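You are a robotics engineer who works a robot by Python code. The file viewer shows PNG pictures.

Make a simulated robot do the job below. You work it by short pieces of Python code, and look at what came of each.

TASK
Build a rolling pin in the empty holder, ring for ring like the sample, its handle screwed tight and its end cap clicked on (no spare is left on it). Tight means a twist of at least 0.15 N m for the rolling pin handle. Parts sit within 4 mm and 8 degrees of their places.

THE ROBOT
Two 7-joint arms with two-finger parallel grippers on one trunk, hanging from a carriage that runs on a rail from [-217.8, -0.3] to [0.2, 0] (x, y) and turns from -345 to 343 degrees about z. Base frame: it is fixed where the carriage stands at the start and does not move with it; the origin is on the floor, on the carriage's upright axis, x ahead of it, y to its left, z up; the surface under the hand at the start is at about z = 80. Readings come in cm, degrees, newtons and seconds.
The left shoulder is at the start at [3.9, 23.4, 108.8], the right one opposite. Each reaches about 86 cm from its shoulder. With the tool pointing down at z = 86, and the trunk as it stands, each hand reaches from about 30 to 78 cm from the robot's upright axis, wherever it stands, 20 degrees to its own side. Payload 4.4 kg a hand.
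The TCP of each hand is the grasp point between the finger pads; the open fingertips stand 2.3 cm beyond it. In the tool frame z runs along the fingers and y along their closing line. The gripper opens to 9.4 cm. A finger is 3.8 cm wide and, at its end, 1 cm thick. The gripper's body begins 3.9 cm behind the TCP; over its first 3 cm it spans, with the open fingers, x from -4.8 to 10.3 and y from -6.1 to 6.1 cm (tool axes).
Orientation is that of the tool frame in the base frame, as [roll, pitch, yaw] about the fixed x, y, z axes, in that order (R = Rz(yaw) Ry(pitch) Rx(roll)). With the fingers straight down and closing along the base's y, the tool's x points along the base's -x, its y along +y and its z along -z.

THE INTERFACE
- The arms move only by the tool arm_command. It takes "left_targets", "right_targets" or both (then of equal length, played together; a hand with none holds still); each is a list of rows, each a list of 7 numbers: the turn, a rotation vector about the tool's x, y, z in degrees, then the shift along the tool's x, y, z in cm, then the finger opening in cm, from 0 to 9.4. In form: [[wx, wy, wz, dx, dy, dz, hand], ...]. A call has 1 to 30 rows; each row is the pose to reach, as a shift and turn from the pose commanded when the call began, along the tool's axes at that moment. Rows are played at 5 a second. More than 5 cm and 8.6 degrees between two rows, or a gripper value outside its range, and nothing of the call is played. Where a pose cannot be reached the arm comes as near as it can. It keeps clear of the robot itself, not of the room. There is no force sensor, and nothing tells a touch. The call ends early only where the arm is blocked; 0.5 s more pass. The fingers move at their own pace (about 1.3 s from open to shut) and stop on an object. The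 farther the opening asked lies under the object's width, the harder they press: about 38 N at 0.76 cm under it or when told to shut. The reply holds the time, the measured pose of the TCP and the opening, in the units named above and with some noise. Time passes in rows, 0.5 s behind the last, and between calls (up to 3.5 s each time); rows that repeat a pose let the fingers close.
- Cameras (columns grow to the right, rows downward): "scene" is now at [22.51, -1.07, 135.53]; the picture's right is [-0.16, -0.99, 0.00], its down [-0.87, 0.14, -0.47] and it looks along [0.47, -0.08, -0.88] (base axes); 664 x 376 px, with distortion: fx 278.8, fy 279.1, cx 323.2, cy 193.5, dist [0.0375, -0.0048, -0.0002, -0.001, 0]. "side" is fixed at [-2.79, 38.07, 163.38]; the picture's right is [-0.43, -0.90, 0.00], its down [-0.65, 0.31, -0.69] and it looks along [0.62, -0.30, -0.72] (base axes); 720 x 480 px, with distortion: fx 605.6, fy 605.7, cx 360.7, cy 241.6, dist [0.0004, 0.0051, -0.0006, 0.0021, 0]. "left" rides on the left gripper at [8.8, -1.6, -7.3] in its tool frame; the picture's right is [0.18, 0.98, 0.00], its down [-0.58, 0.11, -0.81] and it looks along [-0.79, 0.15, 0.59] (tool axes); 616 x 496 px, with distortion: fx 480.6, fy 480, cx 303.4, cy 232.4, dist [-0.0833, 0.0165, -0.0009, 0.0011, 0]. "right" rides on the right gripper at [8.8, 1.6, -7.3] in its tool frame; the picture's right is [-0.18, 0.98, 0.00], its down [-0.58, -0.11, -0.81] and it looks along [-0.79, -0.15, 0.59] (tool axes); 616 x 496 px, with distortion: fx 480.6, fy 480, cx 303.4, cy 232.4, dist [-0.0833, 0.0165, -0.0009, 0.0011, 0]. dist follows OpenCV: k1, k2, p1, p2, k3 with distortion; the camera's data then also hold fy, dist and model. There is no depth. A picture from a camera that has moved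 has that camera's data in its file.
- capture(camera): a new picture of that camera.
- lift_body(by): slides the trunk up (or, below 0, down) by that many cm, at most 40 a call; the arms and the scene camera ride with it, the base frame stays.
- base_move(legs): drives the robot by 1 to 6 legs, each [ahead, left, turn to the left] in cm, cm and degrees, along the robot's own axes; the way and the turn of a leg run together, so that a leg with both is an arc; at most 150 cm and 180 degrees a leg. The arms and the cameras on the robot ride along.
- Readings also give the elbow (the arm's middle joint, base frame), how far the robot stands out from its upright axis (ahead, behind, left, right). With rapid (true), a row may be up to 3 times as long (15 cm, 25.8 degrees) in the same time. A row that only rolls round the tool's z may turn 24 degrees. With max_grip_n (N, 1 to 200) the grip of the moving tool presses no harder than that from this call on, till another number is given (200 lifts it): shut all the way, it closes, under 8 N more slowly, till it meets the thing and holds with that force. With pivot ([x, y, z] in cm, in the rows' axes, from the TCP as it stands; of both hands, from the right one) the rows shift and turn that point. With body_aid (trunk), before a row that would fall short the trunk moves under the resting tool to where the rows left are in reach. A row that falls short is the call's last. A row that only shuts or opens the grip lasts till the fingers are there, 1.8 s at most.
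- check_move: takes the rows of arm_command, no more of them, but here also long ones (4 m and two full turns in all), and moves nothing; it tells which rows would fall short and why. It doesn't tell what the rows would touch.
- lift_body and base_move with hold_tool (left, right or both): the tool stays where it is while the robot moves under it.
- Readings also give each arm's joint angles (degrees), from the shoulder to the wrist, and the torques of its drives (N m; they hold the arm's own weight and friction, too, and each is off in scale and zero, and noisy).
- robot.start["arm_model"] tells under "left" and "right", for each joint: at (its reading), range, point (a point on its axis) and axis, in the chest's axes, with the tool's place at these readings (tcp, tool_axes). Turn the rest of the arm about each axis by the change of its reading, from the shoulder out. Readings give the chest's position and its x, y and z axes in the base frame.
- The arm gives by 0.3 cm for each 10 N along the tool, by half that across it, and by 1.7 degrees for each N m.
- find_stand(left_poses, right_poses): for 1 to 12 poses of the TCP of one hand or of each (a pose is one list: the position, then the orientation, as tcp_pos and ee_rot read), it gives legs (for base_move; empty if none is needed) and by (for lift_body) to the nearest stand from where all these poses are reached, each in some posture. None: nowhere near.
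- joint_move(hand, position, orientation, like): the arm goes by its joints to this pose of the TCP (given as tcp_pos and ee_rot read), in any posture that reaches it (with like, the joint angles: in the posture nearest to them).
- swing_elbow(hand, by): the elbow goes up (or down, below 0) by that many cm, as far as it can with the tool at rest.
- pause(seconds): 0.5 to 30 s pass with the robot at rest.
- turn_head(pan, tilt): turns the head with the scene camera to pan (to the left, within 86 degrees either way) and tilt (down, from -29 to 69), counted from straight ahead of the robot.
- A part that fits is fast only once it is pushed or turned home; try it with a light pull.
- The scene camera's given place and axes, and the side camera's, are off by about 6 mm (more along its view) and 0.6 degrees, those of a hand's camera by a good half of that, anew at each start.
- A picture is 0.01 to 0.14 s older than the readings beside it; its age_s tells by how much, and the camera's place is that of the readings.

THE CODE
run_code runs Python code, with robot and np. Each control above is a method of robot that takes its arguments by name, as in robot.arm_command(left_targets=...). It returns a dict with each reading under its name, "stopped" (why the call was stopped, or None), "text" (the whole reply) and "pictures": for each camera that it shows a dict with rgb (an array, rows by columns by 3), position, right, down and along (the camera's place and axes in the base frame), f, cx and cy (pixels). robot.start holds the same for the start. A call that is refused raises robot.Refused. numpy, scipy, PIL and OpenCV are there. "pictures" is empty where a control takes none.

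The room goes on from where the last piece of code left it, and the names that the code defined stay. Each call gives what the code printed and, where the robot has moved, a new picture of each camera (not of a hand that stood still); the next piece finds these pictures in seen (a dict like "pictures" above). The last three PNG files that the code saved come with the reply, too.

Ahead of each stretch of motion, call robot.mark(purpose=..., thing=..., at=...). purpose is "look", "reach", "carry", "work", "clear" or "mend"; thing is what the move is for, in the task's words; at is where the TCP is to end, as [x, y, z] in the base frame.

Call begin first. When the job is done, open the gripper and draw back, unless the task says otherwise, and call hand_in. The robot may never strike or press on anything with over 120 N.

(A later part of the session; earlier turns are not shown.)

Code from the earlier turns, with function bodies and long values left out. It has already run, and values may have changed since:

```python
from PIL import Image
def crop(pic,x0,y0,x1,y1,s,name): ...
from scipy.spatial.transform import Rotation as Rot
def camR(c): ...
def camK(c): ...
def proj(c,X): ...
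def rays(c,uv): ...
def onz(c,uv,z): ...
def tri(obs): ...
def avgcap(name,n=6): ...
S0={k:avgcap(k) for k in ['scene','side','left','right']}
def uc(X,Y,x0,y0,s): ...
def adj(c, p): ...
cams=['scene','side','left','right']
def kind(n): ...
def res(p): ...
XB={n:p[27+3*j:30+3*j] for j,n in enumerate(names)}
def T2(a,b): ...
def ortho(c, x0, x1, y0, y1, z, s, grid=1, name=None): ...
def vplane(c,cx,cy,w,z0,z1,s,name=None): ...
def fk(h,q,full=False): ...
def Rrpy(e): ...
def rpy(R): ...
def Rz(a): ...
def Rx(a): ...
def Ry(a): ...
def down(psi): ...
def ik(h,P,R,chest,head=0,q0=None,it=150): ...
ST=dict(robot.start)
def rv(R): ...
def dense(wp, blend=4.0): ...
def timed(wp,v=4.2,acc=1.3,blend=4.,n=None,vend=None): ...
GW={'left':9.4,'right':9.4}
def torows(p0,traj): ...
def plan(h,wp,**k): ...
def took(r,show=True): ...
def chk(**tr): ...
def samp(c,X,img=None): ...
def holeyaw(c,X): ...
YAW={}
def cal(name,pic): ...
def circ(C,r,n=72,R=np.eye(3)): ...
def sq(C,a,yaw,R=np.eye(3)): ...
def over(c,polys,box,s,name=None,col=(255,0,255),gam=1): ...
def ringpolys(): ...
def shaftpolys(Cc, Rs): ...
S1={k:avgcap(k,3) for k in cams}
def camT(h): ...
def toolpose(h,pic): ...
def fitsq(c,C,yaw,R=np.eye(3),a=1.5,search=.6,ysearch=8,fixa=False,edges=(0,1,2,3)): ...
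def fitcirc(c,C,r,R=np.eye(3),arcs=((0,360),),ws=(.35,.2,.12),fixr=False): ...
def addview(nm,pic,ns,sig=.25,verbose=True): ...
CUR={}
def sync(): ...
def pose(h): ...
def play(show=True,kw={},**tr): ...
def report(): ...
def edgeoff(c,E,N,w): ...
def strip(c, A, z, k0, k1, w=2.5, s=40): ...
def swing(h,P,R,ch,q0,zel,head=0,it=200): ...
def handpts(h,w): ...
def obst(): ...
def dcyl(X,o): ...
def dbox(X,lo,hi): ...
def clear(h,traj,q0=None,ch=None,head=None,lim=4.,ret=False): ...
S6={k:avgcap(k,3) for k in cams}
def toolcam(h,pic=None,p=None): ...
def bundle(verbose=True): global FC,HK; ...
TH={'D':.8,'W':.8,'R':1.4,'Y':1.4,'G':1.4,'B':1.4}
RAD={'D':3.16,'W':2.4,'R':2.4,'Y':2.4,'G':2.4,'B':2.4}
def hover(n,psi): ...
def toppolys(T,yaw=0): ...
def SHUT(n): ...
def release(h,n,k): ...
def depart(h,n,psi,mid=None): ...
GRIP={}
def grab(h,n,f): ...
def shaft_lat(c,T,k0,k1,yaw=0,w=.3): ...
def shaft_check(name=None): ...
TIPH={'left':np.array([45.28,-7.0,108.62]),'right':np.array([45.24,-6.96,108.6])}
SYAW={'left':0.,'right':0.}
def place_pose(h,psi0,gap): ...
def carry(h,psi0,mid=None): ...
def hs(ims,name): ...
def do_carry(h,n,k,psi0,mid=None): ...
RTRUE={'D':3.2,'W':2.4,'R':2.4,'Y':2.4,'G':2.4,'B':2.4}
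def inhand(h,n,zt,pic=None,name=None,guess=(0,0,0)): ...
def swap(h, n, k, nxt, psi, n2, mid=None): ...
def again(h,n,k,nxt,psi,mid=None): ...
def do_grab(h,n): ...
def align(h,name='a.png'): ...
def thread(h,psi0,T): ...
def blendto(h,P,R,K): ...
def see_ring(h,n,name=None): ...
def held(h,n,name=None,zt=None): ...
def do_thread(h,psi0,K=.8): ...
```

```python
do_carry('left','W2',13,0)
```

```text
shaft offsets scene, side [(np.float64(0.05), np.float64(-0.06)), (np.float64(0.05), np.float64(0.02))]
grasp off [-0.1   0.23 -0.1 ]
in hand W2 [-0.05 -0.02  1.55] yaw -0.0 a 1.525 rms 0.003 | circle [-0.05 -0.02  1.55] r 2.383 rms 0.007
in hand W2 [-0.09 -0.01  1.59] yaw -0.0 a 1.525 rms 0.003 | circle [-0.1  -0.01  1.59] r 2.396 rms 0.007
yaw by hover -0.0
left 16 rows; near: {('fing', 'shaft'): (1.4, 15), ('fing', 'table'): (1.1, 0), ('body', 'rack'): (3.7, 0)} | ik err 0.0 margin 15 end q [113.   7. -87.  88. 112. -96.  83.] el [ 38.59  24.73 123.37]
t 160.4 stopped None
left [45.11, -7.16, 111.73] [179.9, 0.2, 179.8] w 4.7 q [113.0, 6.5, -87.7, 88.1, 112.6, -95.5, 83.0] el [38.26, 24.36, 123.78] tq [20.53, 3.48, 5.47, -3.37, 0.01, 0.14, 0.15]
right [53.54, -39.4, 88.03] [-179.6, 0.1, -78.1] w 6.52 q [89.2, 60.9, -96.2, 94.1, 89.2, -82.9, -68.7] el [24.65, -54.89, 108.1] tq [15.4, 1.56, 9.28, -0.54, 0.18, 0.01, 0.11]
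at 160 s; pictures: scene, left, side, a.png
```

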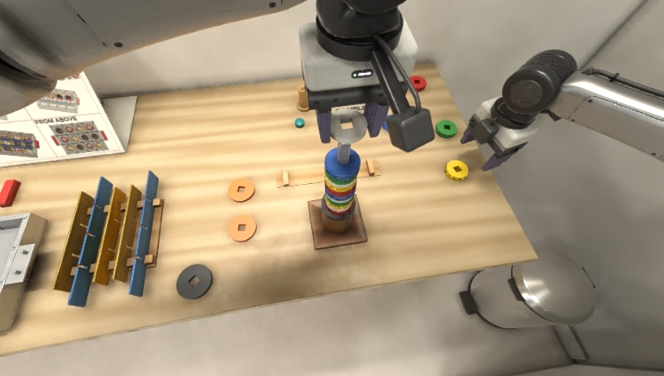

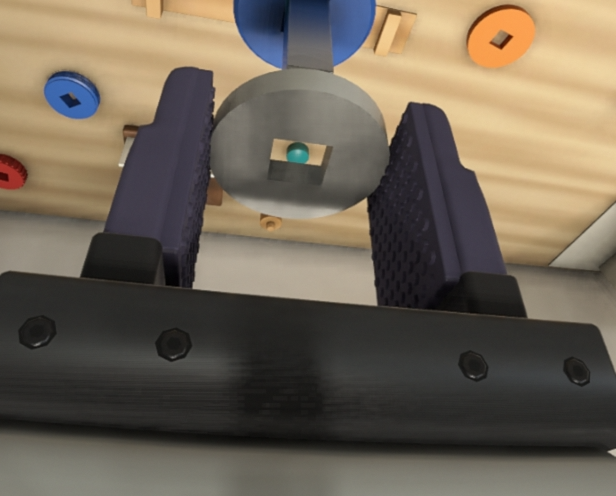

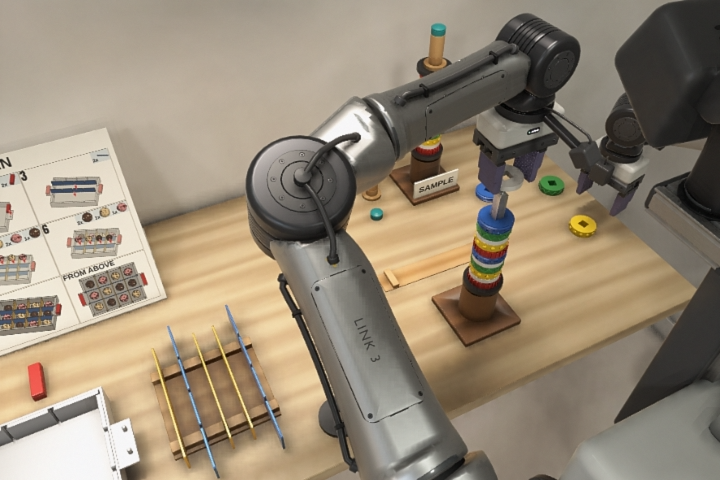

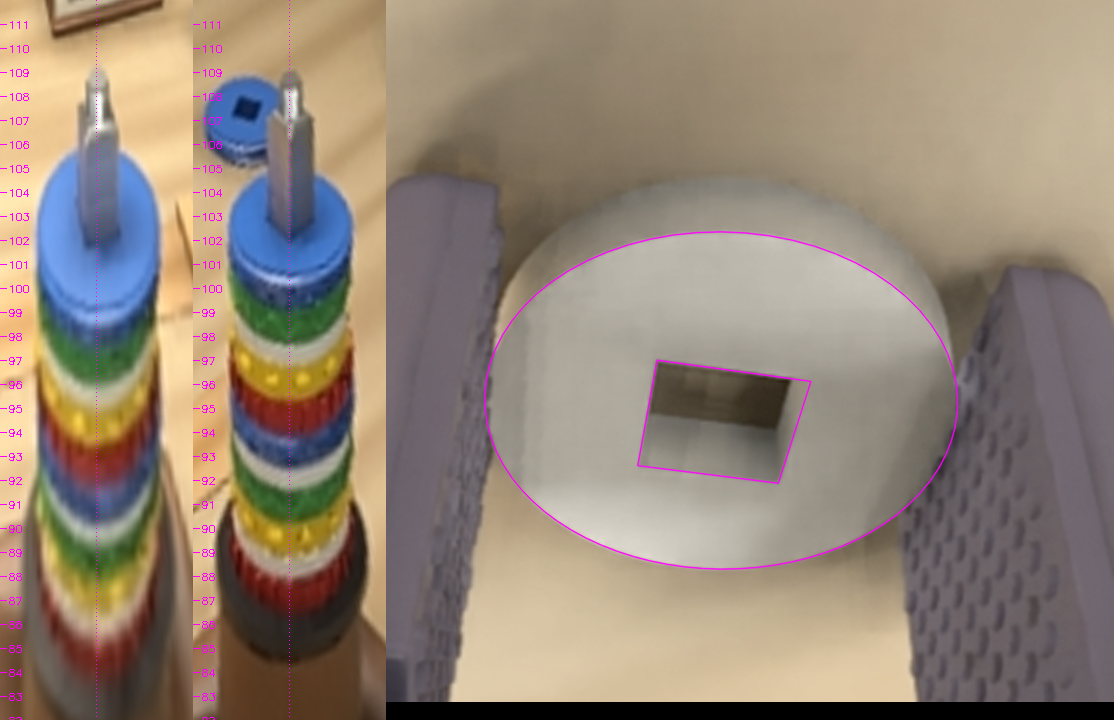

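```python
if do_thread('left',0): swap('left','W2',13,'D2',40.5,'Y3')
```

```text
tracking off [ 0.14 -0.15 -0.07] [ 0.08 -0.14 -0.11]
slip in hand [-0.01 -0.    0.  ] -0.003
shaft lateral -0.026, width diff -0.035 n [ 0.18 -0.98  0.  ] tip [ 45.27  -6.95 108.62] 84
hole at [ 45.41  -7.13 110.05] correction [-0.15  0.18  0.  ] gap 0.63
threaded: at [ 45.07  -6.88 106.23] off [-0.13  0.1   0.33] slip [-0. -0.  0.] -0.009 w 4.7 tq [20.41, 3.76, 6.48, -3.44, -0.07, 0.1, 0.21]
ok True
hover off [-0.1  -0.02 -0.  ]
ring Y3 [ 53.01 -36.62  81.43] moved [-0.04 -0.11] yaw 12.1 a 1.514 rms 0.006
left 14 rows; near: {('fing', 'shaft'): (1.5, 2), ('fing', 'stack'): (1.4, 0), ('body', 'shaft'): (2.6, 0)} | ik err 0.0 margin 7 end q [  98.   52. -109.  137.   84.  -78.  125.] el [ 29.04  51.26 111.37]
right 8 rows; near: {('fing', 'table'): (0.3, 7)} | ik err 0.0 margin 32 end q [ 84.  58. -98.  95.  86. -77. -64.] el [ 26.05 -53.6  106.08]
t 166.8 stopped None
left [35.28, 19.86, 87.83] [-179.9, 0.2, -140.0] w 7.56 q [97.1, 52.3, -108.3, 136.6, 83.6, -78.1, 124.4] el [29.29, 51.29, 111.0] tq [15.48, 0.62, 5.5, -0.27, 0.0, -0.01, 0.12]
right [53.15, -36.72, 82.81] [-179.9, -0.2, -77.5] w 5.07 q [85.3, 58.0, -99.4, 95.2, 86.0, -76.9, -64.5] el [26.34, -53.74, 106.68] tq [15.63, 1.81, 9.2, -0.32, 0.22, -0.02, 0.08]
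at 167 s; pictures: scene, right, left, side, a.png
```

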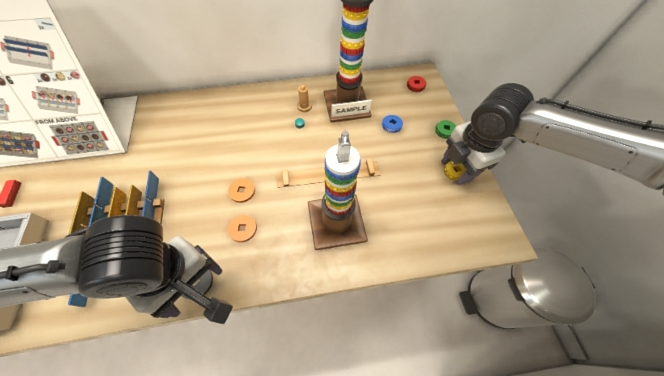

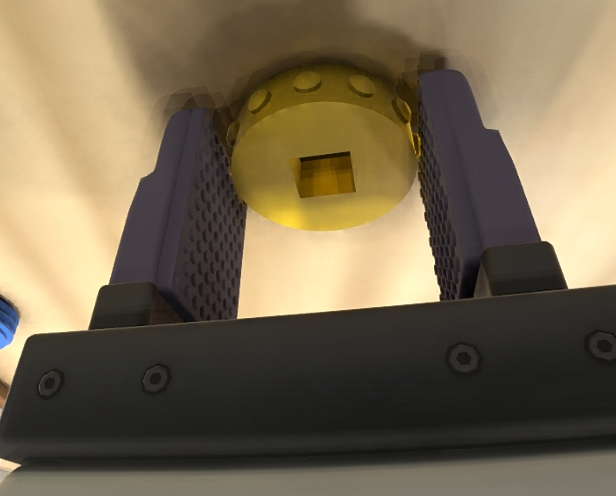

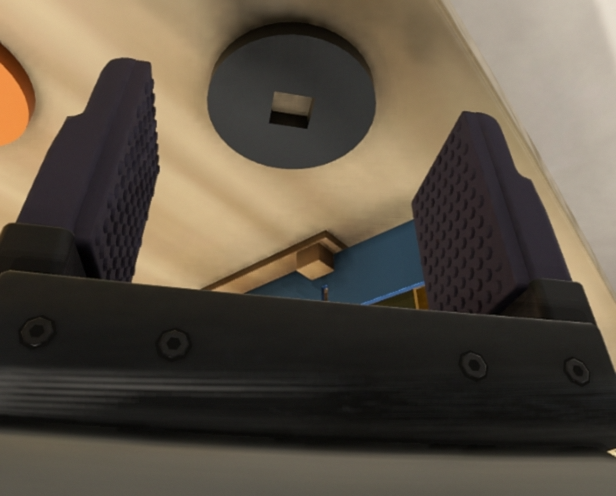

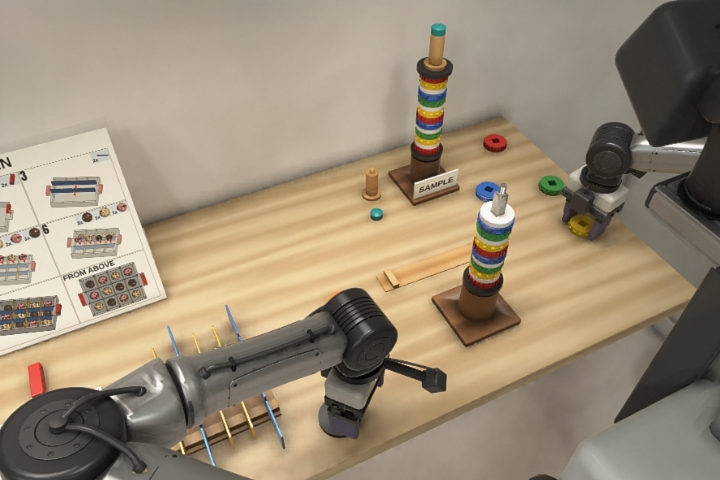

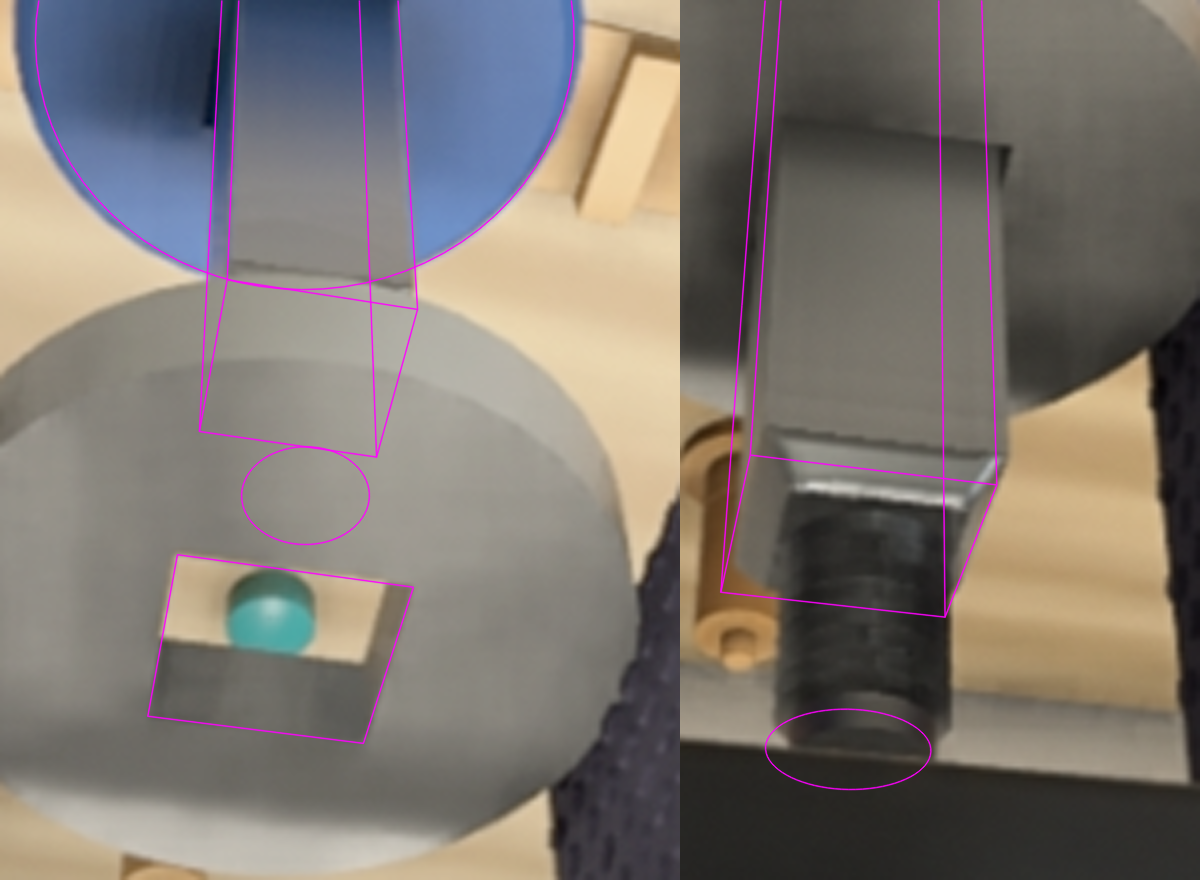

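```python
do_carry('right','Y3',14,90)
```

```text
shaft offsets scene, side [(np.float64(0.1), np.float64(-0.07)), (np.float64(0.04), np.float64(0.03))]
grasp off [ 0.13 -0.03  0.2 ]
in hand Y3 [-0.13  0.01  1.35] yaw 0.2 a 1.525 rms 0.003 | circle [-0.13 -0.    1.35] r 2.405 rms 0.012
in hand Y3 [-0.11  0.01  1.34] yaw 0.3 a 1.525 rms 0.003 | circle [-0.12 -0.    1.34] r 2.401 rms 0.012
yaw by hover 0.2
right 15 rows; near: {('fing', 'shaft'): (1.7, 14), ('fing', 'table'): (1.4, 0)} | ik err 0.0 margin 12 end q [113.  27. -87. 103. 113. -98. -12.] el [ 35.86 -37.9  122.31]
t 170.2 stopped None
left [35.29, 19.83, 87.86] [-179.9, 0.3, -140.0] w 7.56 q [97.2, 52.2, -108.3, 136.6, 83.6, -78.2, 124.4] el [29.18, 50.91, 110.74] tq [15.68, 0.77, 5.11, -0.5, 0.0, 0.0, 0.1]
right [45.11, -7.05, 112.05] [-179.9, 0.1, -89.8] w 5.07 q [112.2, 27.4, -86.1, 103.4, 112.6, -98.5, -11.8] el [35.5, -37.93, 122.34] tq [17.06, 0.97, 8.6, -3.15, 0.22, -0.01, 0.02]
at 170 s; pictures: scene, right, side, a.png
```

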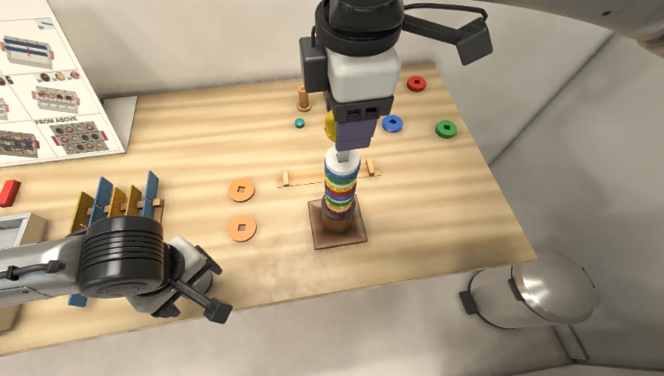

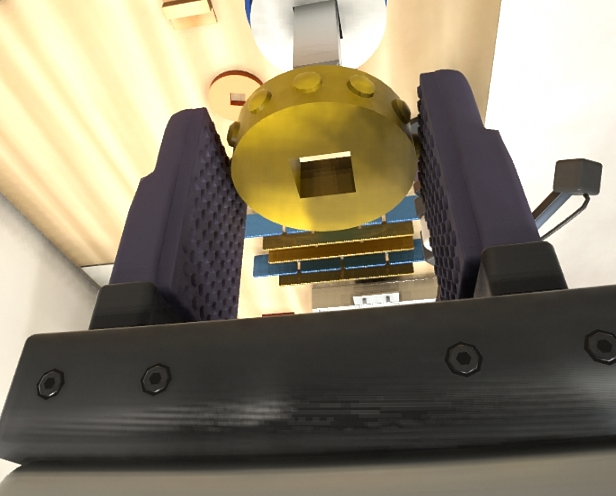

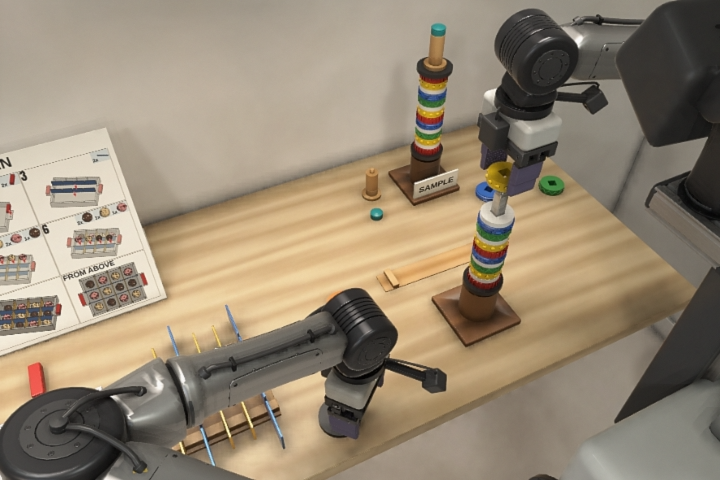

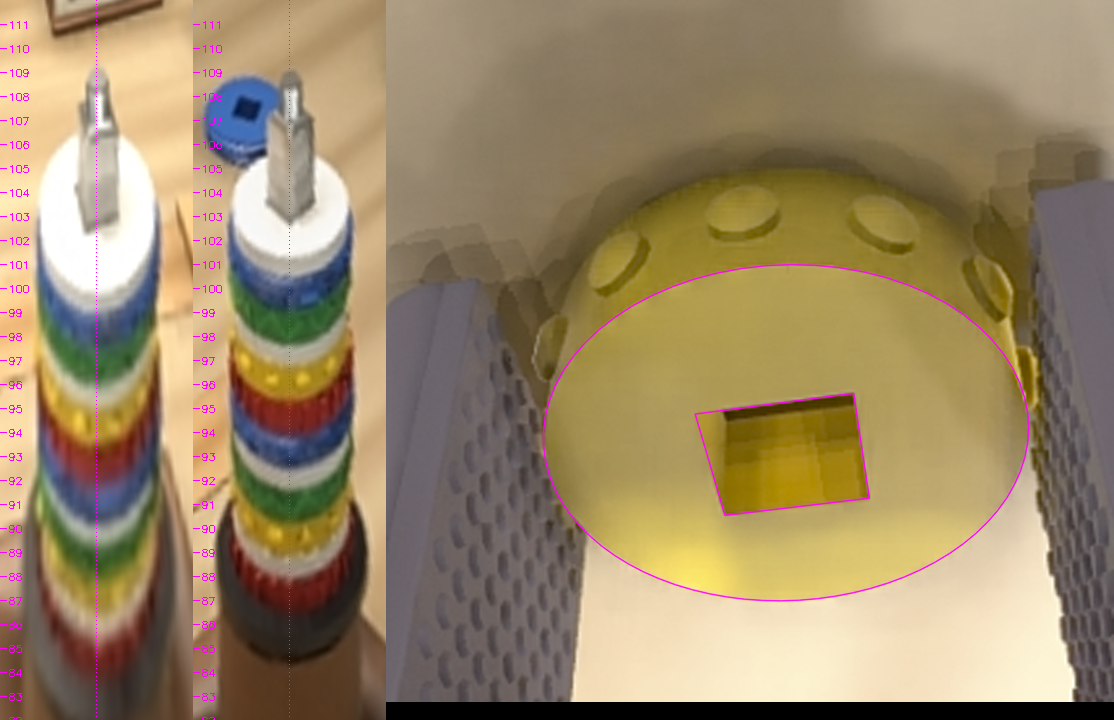

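```python
ok=do_thread('right',90)
ch=np.array(ST['chest position'])
print(ST['text'])
# handle and cap places
c1=cal('scene',S0['scene']); 
print('peg',tri([(c1,uc(299,118,260,70,7)),(cal('side',S1['side']),uc(257,236,340,140,8))]))
print('cap',tri([(c1,uc(278,362,260,70,7)),(cal('side',S6['side']),np.array([376.7,212.3]))]))
def swq(h,q,P,R,head):
    for k in np.linspace(0,head,12): q,e,m,el=ik(h,P,R,ch,k,q,12)
    return q,e,m,el
for head in [26,30,35]:
    print('head',head)
    q,e,m,el=swq('right',ST['right_joint angles'],np.array([62,-33,108.]),down(80),head); print(q,e,m,el)
    t=timed([(np.array([62,-33,108.]),down(80),6.5),(hover('R3',76.2)[0],down(76.2),6.5),(np.r_[XB['R3'][:2],82.5],down(76.2),6.5)]); qs=clear('right',t,q,ch,head,ret=True)
    t=timed([(np.r_[XB['R3'][:2],82.5],down(76.2),5),(np.r_[XB['R3'][:2],88],down(76.2),5),(np.array([54,-14,113.]),down(85),5),(np.array([45.2,-7,113.]),down(90),5),(np.array([45.2,-7,107.5]),down(90),5)]); qs=clear('right',t,qs[-1][0],ch,head,ret=True)
    print(swq('left',ST['left_joint angles'],*pose('left'),head))
```

```text
tracking off [-0.03  0.01  0.16] [ 0.17 -0.04 -0.08]
slip in hand [-0.01  0.    0.  ] 0.007
shaft lateral 0.048, width diff -0.031 n [ 0.99 -0.13  0.  ] tip [ 45.25  -7.03 108.6 ] 23
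hole at [ 45.18  -7.   110.86] correction [ 0.07 -0.02  0.  ] gap 0.86
threaded: at [ 45.16  -7.11 106.31] off [-0.08  0.02 -0.18] slip [-0.  0.  0.] -0.002 w 5.07 tq [16.85, 1.26, 8.67, -2.55, 0.16, 0.06, 0.07]
ok True
time: 172.6
left_tcp_pos: [35.3, 19.85, 87.86]
left_ee_rot: [-179.9, 0.3, -140.0]
left_width: 7.56
left_joint angles: [97.3, 52.3, -108.2, 136.6, 83.8, -78.3, 124.4]
left_joint torques: [15.97, -0.18, 5.13, -0.12, 0.11, -0.02, 0.09]
left_elbow: [29.07, 51.03, 110.71]
right_tcp_pos: [45.27, -7.1, 106.35]
right_ee_rot: [-179.9, -0.2, -89.8]
right_width: 5.07
right_joint angles: [108.0, 28.4, -89.5, 107.7, 107.8, -94.1, -10.3]
right_joint torques: [16.85, 1.26, 8.67, -2.55, 0.16, 0.06, 0.07]
right_elbow: [36.56, -38.64, 119.61]
right joints allow a turn about the tool's z of: [210.0, -160.0]
trunk travel left (down, up): [-22.5, 54.5]
robot x, y, heading: [-0.15, 0.13, 0.0]
stands out: [50.1, 9.4, 58.6, 44.6]
chest position: [-0.15, 0.04, 108.82]
chest axes: [[1.0, 0.0, 0.0], [0.0, 1.0, 0.0], [0.0, 0.0, 1.0]]
head pan, tilt: [-9.2, 61.8]
peg (array([79.64, -4.54, 86.62]), [array([-0. , -0.4]), array([0.1, 0.5])])
cap (array([73.43, -2.57, 81.14]), [array([0., 0.]), array([-0. , -0.1])])
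head 26
[ 114.64   82.65  -92.57   93.81   94.81 -111.59  -41.99] 4.026787152141543e-14 3.413171817545745 [ 36.32 -49.13 111.98]
right 12 rows; near: {('fing', 'table'): (0.2, 11)} | ik err 1.05 margin 4 end q [ 81.  46. -99.  15. 104. -79. -83.] el [ 50.16 -26.27 102.84]
right 18 rows; near: {('fing', 'shaft'): (1.4, 15), ('fing', 'stack'): (1.6, 17), ('fing', 'table'): (1.2, 0), ('body', 'shaft'): (2.8, 17), ('body', 'sample'): (3.2, 7)} | ik err 0.93 margin 7 end q [118.  61. -95. 127. 113. -97.   3.] el [ 44.1  -39.24 118.35]
(array([  94.95,   21.5 , -103.31,  116.41,   89.04,  -77.67,  108.98]), np.float64(1.6016315809315382e-14), np.float64(27.590816292216076), array([ 20.65,  48.38, 111.21]))
head 30
[ 116.32   88.64  -91.57   96.07   93.45 -114.52  -41.84] 2.6815323954932735e-14 0.48127927641519364 [ 36.86 -48.8  110.52]
right 12 rows; near: {('fing', 'table'): (0.2, 11)} | ik err 0.06 margin 1 end q [  80.   49. -101.   10.  107.  -80.  -86.] el [ 50.93 -27.98 103.41]
right 18 rows; near: {('fing', 'shaft'): (1.4, 15), ('fing', 'stack'): (1.6, 17), ('fing', 'table'): (1.2, 0), ('body', 'shaft'): (2.8, 17), ('body', 'sample'): (3.2, 7), ('fore', 'shaft'): (-2.2, 3), ('fore', 'stack'): (-4.4, 3), ('fore', 'sample'): (3.8, 2), ('fore', 'table'): (0.5, 4), ('elbow', 'shaft'): (-1.9, 2), ('elbow', 'stack'): (-4.0, 2), ('elbow', 'table'): (1.7, 4), ('upper', 'shaft'): (-1.3, 2), ('upper', 'stack'): (-3.5, 2), ('upper', 'table'): (3.7, 4)} | ik err 145.5 margin 0 end q [ 170.  -23.  -42.    2.  155. -115. -172.] el [  9.84  -2.1  142.36]
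(array([  94.61,   17.1 , -102.71,  113.22,   89.6 ,  -77.84,  106.18]), np.float64(1.6396549441089443e-14), np.float64(30.776549461441874), array([ 19.27,  47.66, 111.09]))
head 35
[ 115.67   95.89  -87.16   98.36   91.64 -115.    -42.17] 1.5619673956430022 0.0 [ 37.52 -48.06 108.63]
right 12 rows; near: {('fing', 'table'): (0.2, 11)} | ik err 0.97 margin 0 end q [  81.   64. -103.   30.  106.  -77.  -77.] el [ 50.42 -32.81 105.33]
right 18 rows; near: {('fing', 'shaft'): (1.4, 15), ('fing', 'stack'): (1.6, 17), ('fing', 'table'): (1.2, 0), ('body', 'shaft'): (2.8, 17), ('body', 'sample'): (3.2, 7)} | ik err 0.0 margin 0 end q [ 118.   73.  -91.  133.  114. -103.    8.] el [ 46.61 -38.53 115.17]
(array([  94.19,   11.68, -102.01,  109.25,   90.22,  -78.12,  102.62]), np.float64(3.859187975860049e-15), np.float64(34.68351063798259), array([ 17.56,  46.65, 110.9 ]))
at 173 s; pictures: scene, right, side, a.png
```

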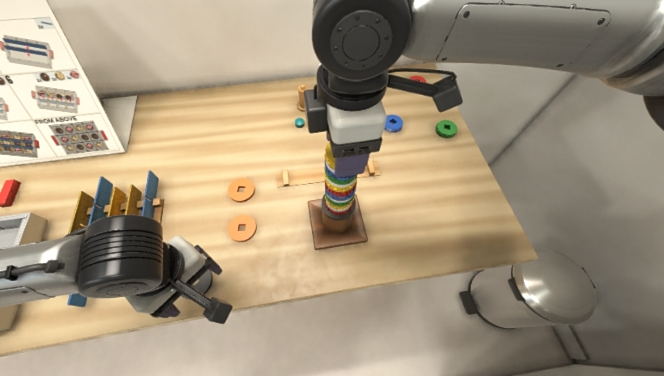

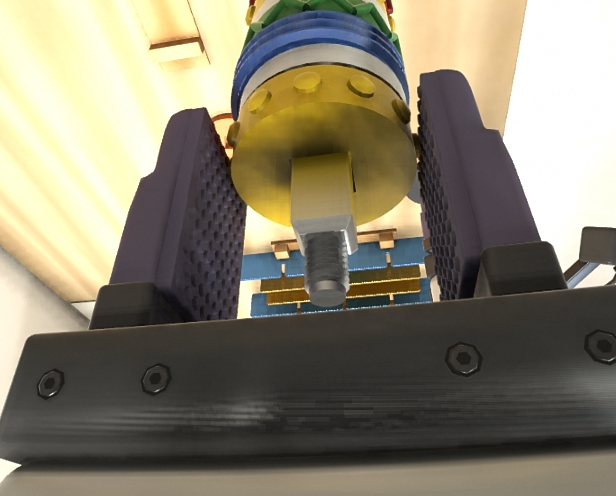

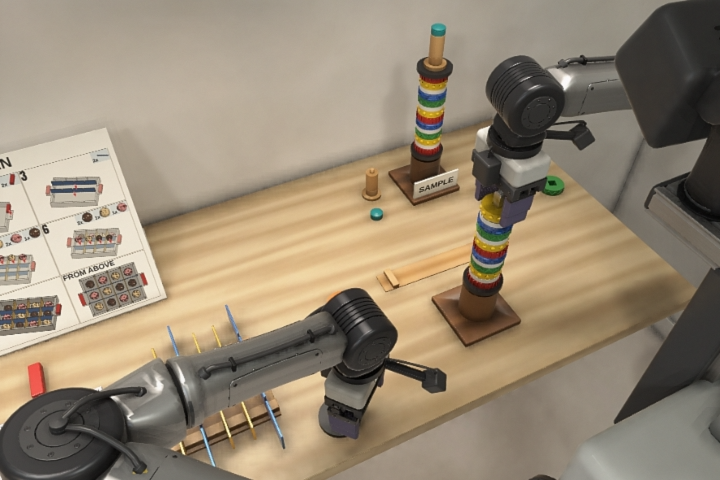

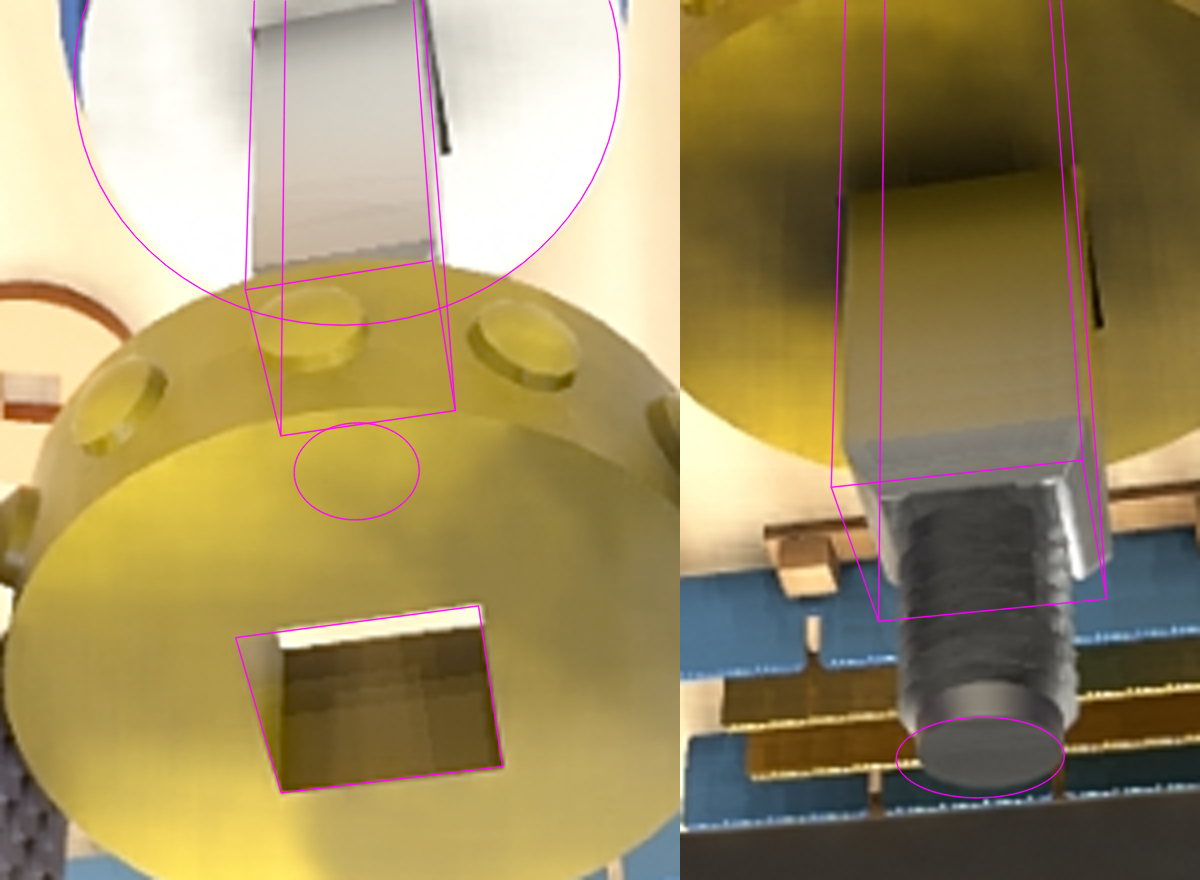

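```python
assert ok
release('right','Y3',14)
P,R=pose('right'); M=np.array([65,-31,97.]); RM=down(80)
t=plan('right',[(np.r_[P[:2],112.5],R,6.5),(np.array([53,-16.5,112.5]),down(86),6.5),(M,RM,6.5)],blend=[2.5,7],v=4.4,acc=1.5,vend=1.2)
qs=clear('right',t,ret=True); print(swq('right',qs[-1][0],M,RM,38))
robot.mark(purpose='reach',thing='red ring (ring 15), at the far corner',at=np.r_[XB['R3'][:2],82.6].tolist())
play(right=t)
r=took(robot.base_move(legs=[[0,0,38]],hold_tool='both')); print(r['text'])
```

```text
right 13 rows; near: {('fing', 'shaft'): (2.0, 2), ('fing', 'stack'): (0.1, 0), ('body', 'shaft'): (2.6, 0)} | ik err 0.0 margin 13 end q [ 97.  38. -95.  67.  95. -91. -51.] el [ 35.05 -44.08 112.22]
(array([103.71, 100.77, -93.91,  99.61,  89.07, -99.85, -43.15]), np.float64(6.585962973978858e-14), np.float64(15.150769806937262), array([ 37.46, -47.74, 107.68]))
t 176.5 stopped None
left [35.28, 19.84, 87.86] [-179.9, 0.3, -140.0] w 7.56 q [97.3, 52.3, -108.2, 136.6, 83.8, -78.2, 124.4] el [29.21, 51.09, 110.81] tq [15.32, 0.29, 5.34, -0.82, 0.0, 0.05, 0.11]
right [65.25, -30.89, 96.92] [179.8, 0.1, -99.8] w 6.51 q [96.4, 37.5, -94.8, 66.3, 95.4, -91.5, -51.6] el [35.34, -43.66, 111.88] tq [20.91, -0.79, 8.03, -1.24, 0.08, 0.06, 0.16]
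t 182.3 stopped None
left [35.31, 19.88, 87.87] [179.8, 0.2, -139.3] w 7.56 q [94.4, 8.1, -101.9, 106.5, 90.9, -78.2, 100.4] el [16.51, 45.67, 110.85] tq [21.56, 2.05, 6.63, -1.86, 0.08, -0.04, 0.25]
right [65.34, -30.77, 96.92] [179.9, 0.3, -99.4] w 6.51 q [100.4, 100.3, -91.0, 99.1, 90.0, -99.2, -43.6] el [37.84, -47.62, 107.94] tq [3.81, -5.35, 9.18, -0.52, 0.21, 0.0, 0.15]
time: 182.3
left_tcp_pos: [35.31, 19.88, 87.87]
left_ee_rot: [179.8, 0.2, -139.3]
left_width: 7.56
left_joint angles: [94.4, 8.1, -101.9, 106.5, 90.9, -78.2, 100.4]
left_joint torques: [21.56, 2.05, 6.63, -1.86, 0.08, -0.04, 0.25]
left_elbow: [16.51, 45.67, 110.85]
right_tcp_pos: [65.34, -30.77, 96.92]
right_ee_rot: [179.9, 0.3, -99.4]
right_width: 6.51
right_joint angles: [100.4, 100.3, -91.0, 99.1, 90.0, -99.2, -43.6]
right_joint torques: [3.81, -5.35, 9.18, -0.52, 0.21, 0.0, 0.15]
right_elbow: [37.84, -47.62, 107.94]
trunk travel left (down, up): [-22.3, 54.7]
robot x, y, heading: [-0.6, 0.16, 38.1]
stands out: [48.1, 9.4, 32.2, 71.6]
chest position: [-0.15, -0.01, 108.51]
chest axes: [[0.787, 0.6169, 0.0], [-0.6169, 0.787, -0.0001], [-0.0001, 0.0, 1.0]]
head pan, tilt: [-9.2, 61.8]
at 182 s; pictures: scene, right, side
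```

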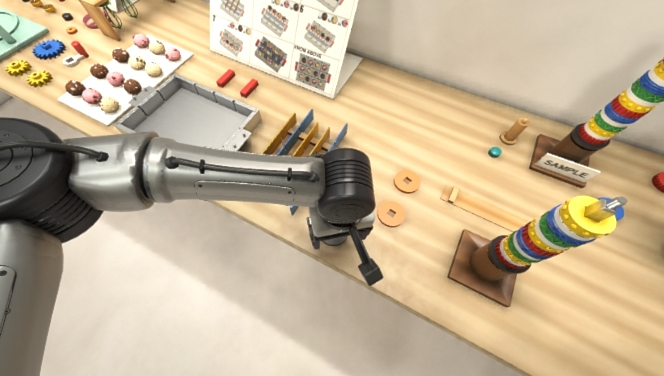

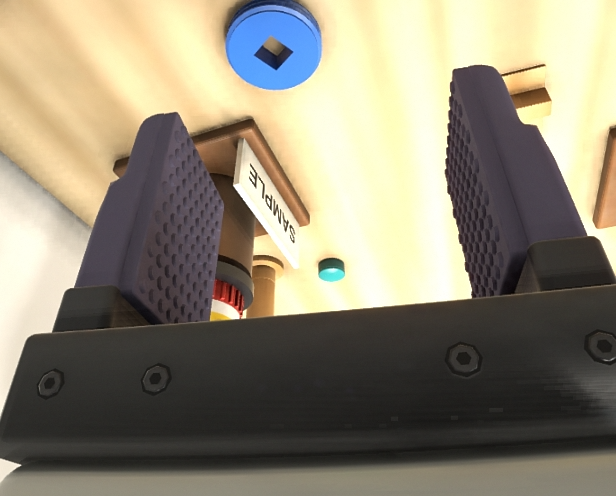

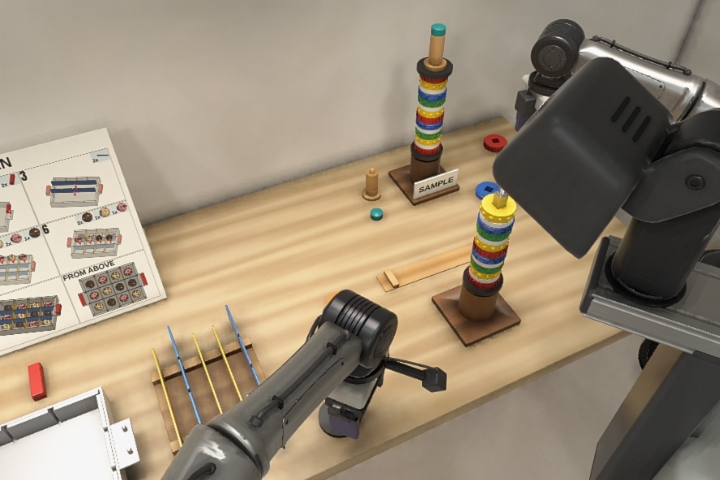

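```python
report()
print('table back edge',onz(cal('right',S0['right']),[[188,171],[350,154]],80), onz(cal('scene',S0['scene']),[[433,62],[200,86]],80))
S11={k:avgcap(k,3) for k in cams}
for nm,n in [('right','B2'),('left','D2'),('scene','O1'),('scene','O2'),('side','B2')]:
    f=fitsq(cal(nm,S11[nm]),XB[n],YAW[n],a=1.52); print(nm,n,f['C']-XB[n],f['yaw'],f['rms'])
for h in ['left','right']: blendto(h,*toolpose(h,S11[h]),.8)
Ph,Rh=hover('R3',-13.8); P,R=pose('right')
t=plan('right',[(np.array([74,-35,93.5]),down(25),6.5),(Ph,Rh,6.5)],blend=6,v=4.4,acc=1.5,vend=1.0)
tt=t+timed([t[-1],(np.r_[XB['R3'][:2],82.5],Rh,6.5)])
clear('right',tt,lim=8); r=chk(right=tt)
crop(S11['right'],220,220,380,330,7,'a.png'); crop(S11['scene'],470,100,550,175,10,'b.png')
```

```text
left at [35.58 20.02 87.87] [ 179.92    0.1  -139.3 ] off [ 0.37  0.06 -0.13] [ 0.13 -0.03  0.2 ]
right at [ 65.39 -30.78  96.9 ] [179.79   0.3  -99.55] off [ 0.39  0.22 -0.1 ] [0.33 0.16 0.45]
table back edge [[ 90.77 -44.58  80.  ]
 [ 91.64 -23.57  80.  ]] [[ 90.65 -44.58  80.  ]
 [ 91.73  23.25  80.  ]]
right B2 [-0.04 -0.08  0.  ] 30.168485428729742 0.004278005318309959
left D2 [0.21 0.06 0.  ] 40.65529759476432 0.03589536769319788
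scene O1 [0.   0.22 0.  ] -18.69235848391769 0.03301695930138651
scene O2 [0.02 0.17 0.  ] -10.454323017975792 0.04390137615468234
side B2 [-0.01  0.03  0.  ] 29.651747641316106 0.030284229572449767
right 20 rows; near: {('fing', 'table'): (0.2, 19), ('body', 'table'): (6.4, 19), ('cam', 'table'): (7.8, 19)} | ik err 0.0 margin 16 end q [  81.   71. -102.   35.  105.  -76.   15.] el [ 50.36 -33.91 105.6 ]
every row is in reach
at 182 s; pictures: scene, side, a.png, b.png
```

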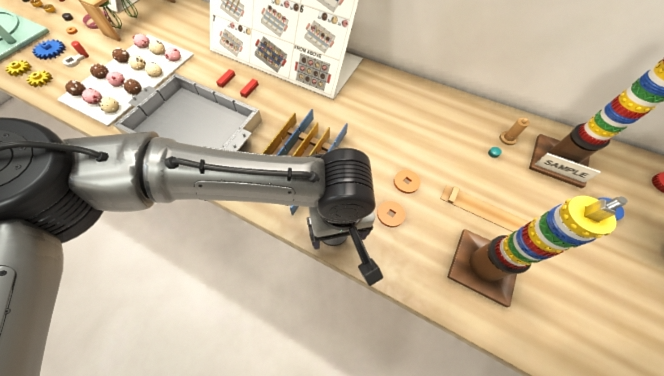

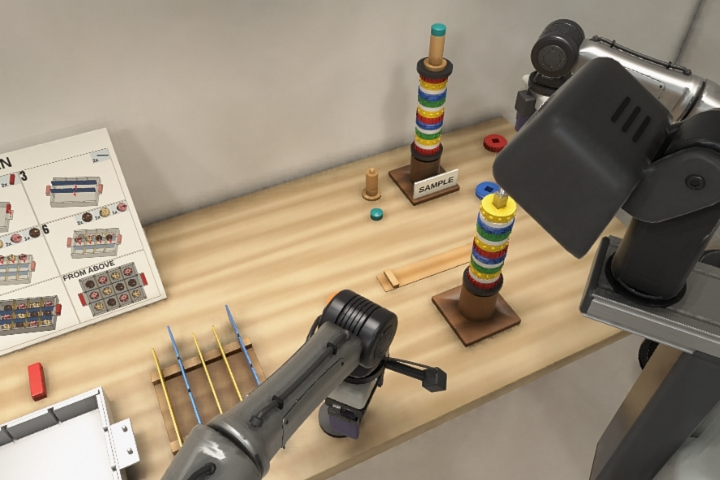

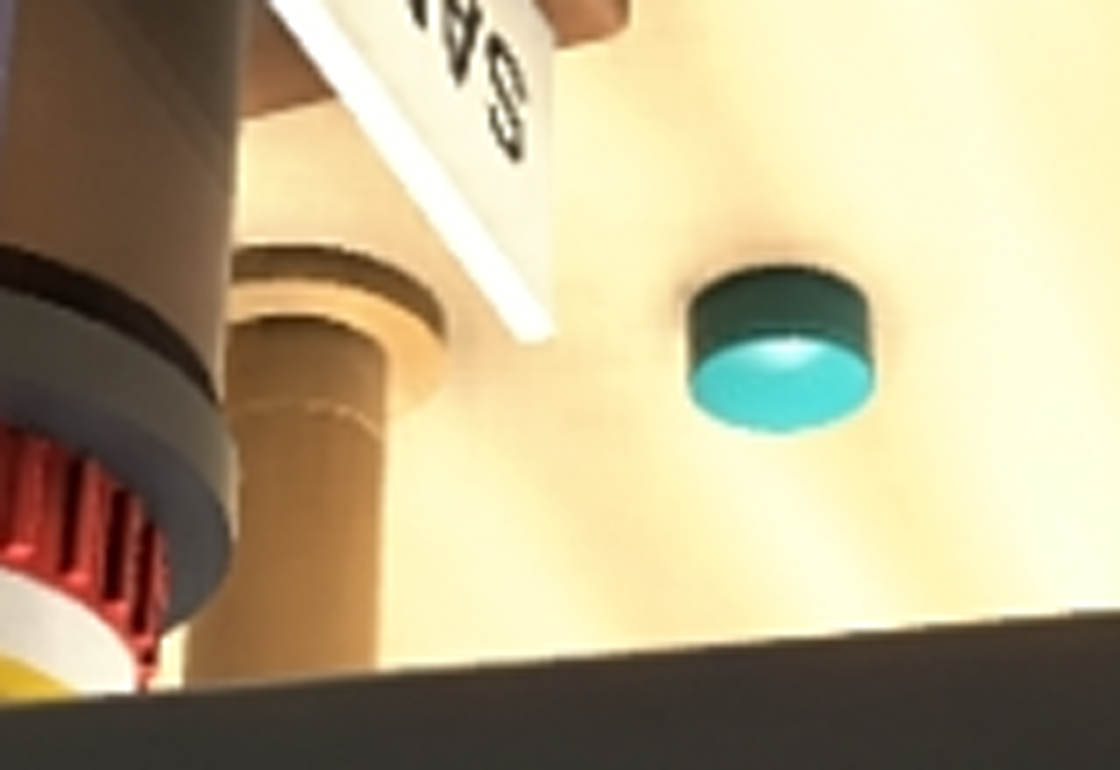

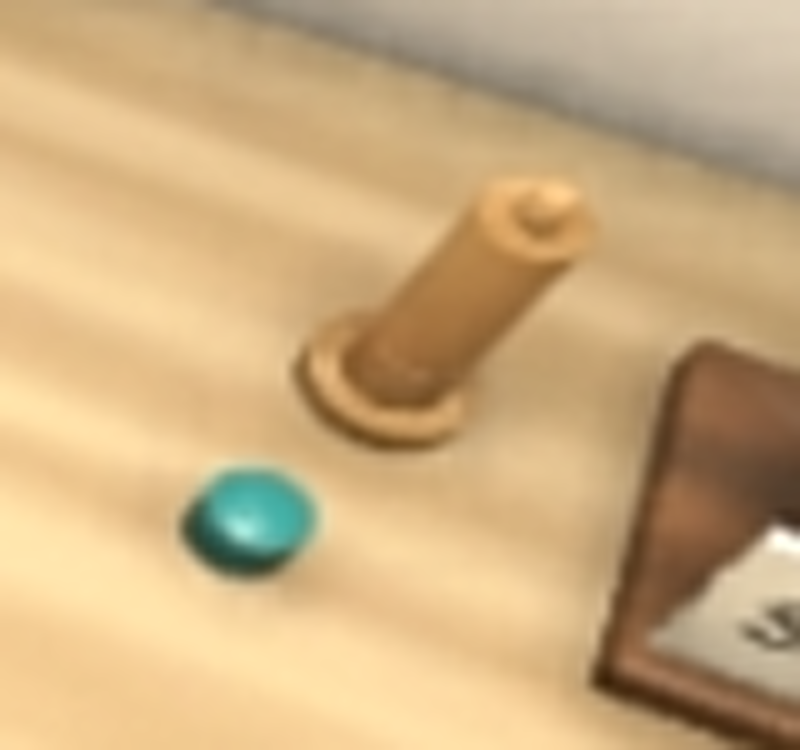

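```python
Ph,Rh=hover('R3',76.2)
t=plan('right',[(np.array([75,-37,94.]),down(78),6.5),(Ph,Rh,6.5)],blend=6,v=4.0,acc=1.3,vend=1.0)
tt=t+timed([t[-1],(np.r_[XB['R3'][:2],82.5],Rh,6.5)])
clear('right',tt,lim=8); r=chk(right=tt)
if 'every row' in r['text']: play(right=t)
```

```text
right 14 rows; near: {('fing', 'table'): (0.2, 13), ('body', 'table'): (6.4, 13), ('cam', 'table'): (7.8, 13)} | ik err 0.0 margin 16 end q [  81.   71. -100.   35.  104.  -77.  -75.] el [ 50.35 -33.91 105.51]
every row is in reach
t 184.4 stopped None
left [35.31, 19.91, 87.88] [179.8, 0.2, -139.3] w 7.56 q [94.4, 8.1, -101.9, 106.5, 90.9, -78.2, 100.4] el [16.51, 45.67, 110.85] tq [19.81, 1.15, 7.05, -1.49, 0.06, -0.01, 0.05]
right [81.49, -39.54, 87.71] [-180.0, 0.1, -103.7] w 6.51 q [85.8, 75.3, -95.5, 37.3, 97.0, -83.4, -76.6] el [49.14, -36.36, 107.62] tq [10.5, 4.44, 4.73, -1.07, 0.07, 0.04, 0.15]
at 184 s; pictures: scene, right, side
```

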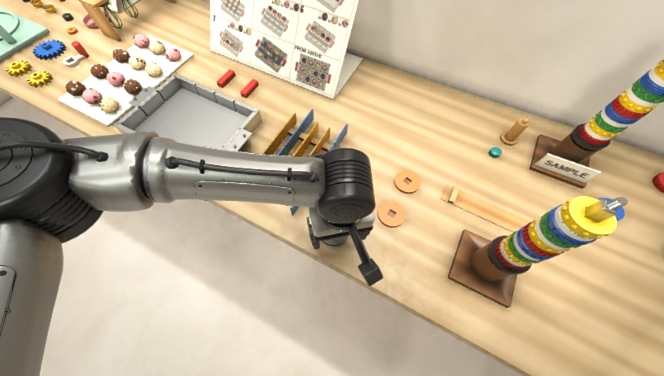

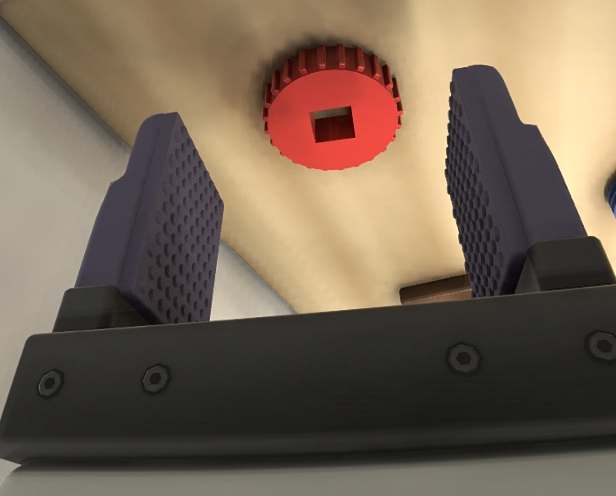

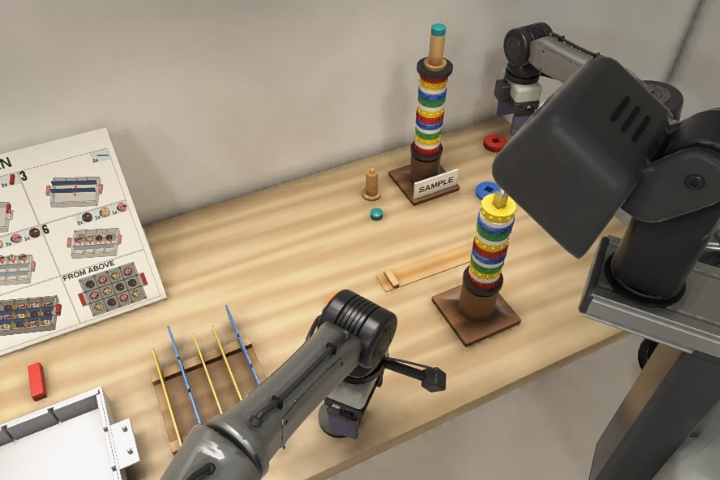

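```python
do_grab('right','R3')
```

```text
hover off [ 0.03 -0.07 -0.33]
ring R3 [ 82.13 -36.78  81.43] moved [-0.09 -0.32] yaw -13.3 a 1.503 rms 0.009
right 8 rows; near: {('fing', 'table'): (0.3, 7)} | ik err 0.0 margin 32 end q [ 79.  71. -96.  35. 102. -77. -76.] el [ 50.19 -34.13 105.24]
t 187.2 stopped None
left [35.3, 19.9, 87.87] [179.8, 0.2, -139.3] w 7.56 q [94.4, 8.1, -101.9, 106.5, 90.9, -78.2, 100.4] el [16.51, 45.67, 110.85] tq [21.05, 1.63, 6.64, -1.2, 0.04, -0.09, 0.16]
right [82.06, -36.56, 82.67] [-179.9, -0.1, -103.2] w 5.03 q [80.7, 71.4, -99.6, 35.8, 103.4, -76.8, -75.6] el [50.13, -34.08, 105.66] tq [11.05, 5.94, 4.47, -2.28, 0.18, -0.03, 0.12]
at 187 s; pictures: scene, right, side
```

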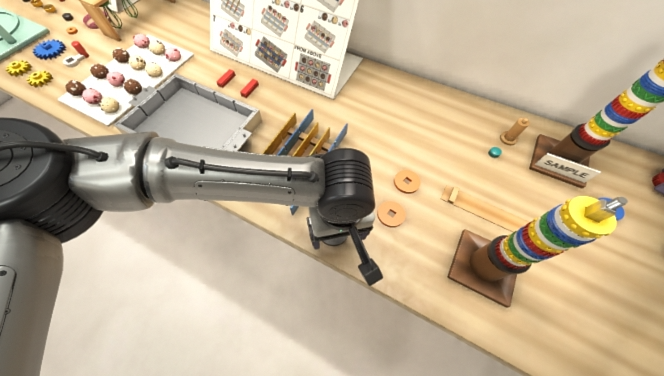

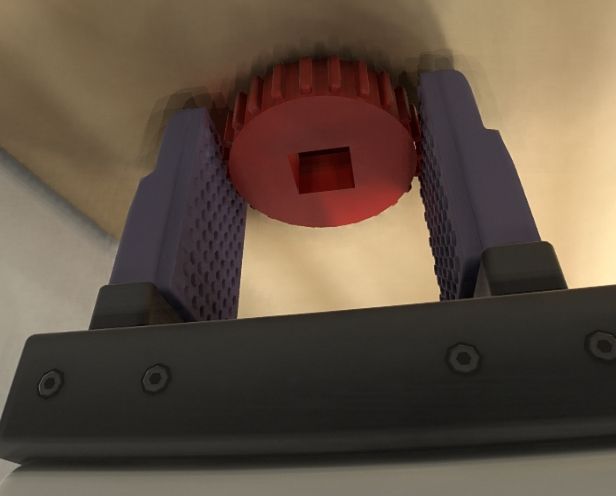

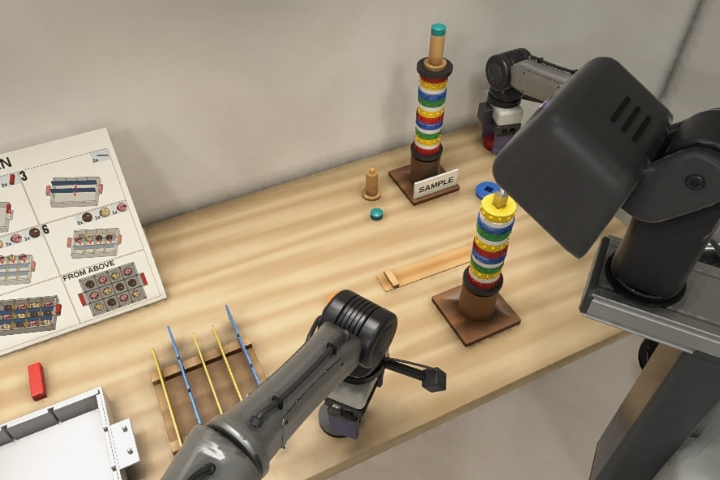

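```python
held('right','R3','a.png')
P,R=pose('right'); Pt,Rt=place_pose('right',90,.7); w=GW['right']
t=plan('right',[(P+[0,0,5],R,w),(np.array([66,-31,103.]),down(81),w),(np.array([52,-16,Pt[2]+1.6]),down(87),w),(Pt+[0,0,1.6],Rt,w),(Pt,Rt,w)],blend=[4,9,6,1.6],v=4.4,acc=1.4,vend=.8)
qs=clear('right',t,lim=6,ret=True); r=chk(right=t+[(Pt-[0,0,4.5],Rt,w)])
for q in qs: print(np.round(q[0]),q[3])
```

```text
grasp off [0.05 0.31 0.2 ]
in hand R3 [0.04 0.   1.35] yaw 0.5 a 1.525 rms 0.003 | circle [0.04 0.   1.35] r 2.400 rms 0.021
in hand R3 [0.04 0.   1.35] yaw 0.5 a 1.525 rms 0.003 | circle [0.04 0.   1.35] r 2.400 rms 0.021
yaw by hover 0.1
right 18 rows; near: {('fing', 'shaft'): (1.7, 17), ('fing', 'stack'): (4.8, 17), ('fing', 'table'): (1.4, 0)} | ik err 2.68 margin 0 end q [ 119.   74.  -83.  131.  121. -111.   10.] el [ 47.98 -36.84 115.22]
every row is in reach
[  82.   72. -100.   36.  102.  -78.  -75.] [ 50.11 -34.4  106.03]
[  86.   74. -100.   40.   99.  -81.  -73.] [ 49.52 -35.52 107.13]
[ 92.  79. -99.  51.  95. -85. -68.] [ 47.64 -38.35 108.42]
[ 97.  86. -98.  65.  91. -90. -61.] [ 45.08 -41.45 108.84]
[101.  90. -96.  75.  89. -95. -56.] [ 42.95 -43.57 108.79]
[ 104.   94.  -93.   84.   88. -101.  -52.] [ 41.27 -45.04 108.56]
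[ 106.   96.  -90.   92.   89. -106.  -47.] [ 40.14 -45.93 108.34]
[ 108.   97.  -87.   98.   91. -111.  -42.] [ 39.62 -46.31 108.26]
[ 110.   96.  -85.  104.   94. -115.  -36.] [ 39.73 -46.23 108.4 ]
[ 110.   95.  -82.  110.   99. -115.  -29.] [ 40.41 -45.72 108.88]
[ 111.   92.  -78.  114.  104. -115.  -22.] [ 41.53 -44.81 109.61]
[ 113.   89.  -77.  118.  109. -115.  -14.] [ 42.98 -43.47 110.59]
[ 117.   85.  -79.  121.  114. -115.   -6.] [ 44.53 -41.81 111.89]
[ 120.   81.  -81.  125.  118. -115.    0.] [ 45.83 -40.14 113.31]
[ 121.   78.  -82.  127.  120. -115.    5.] [ 46.89 -38.55 114.49]
[ 121.   75.  -82.  128.  122. -113.    9.] [ 47.71 -37.17 115.39]
[ 120.   74.  -82.  130.  121. -112.   10.] [ 48.01 -36.71 115.47]
[ 119.   74.  -83.  131.  121. -111.   10.] [ 47.98 -36.84 115.22]
at 187 s; pictures: scene, side, a.png
```

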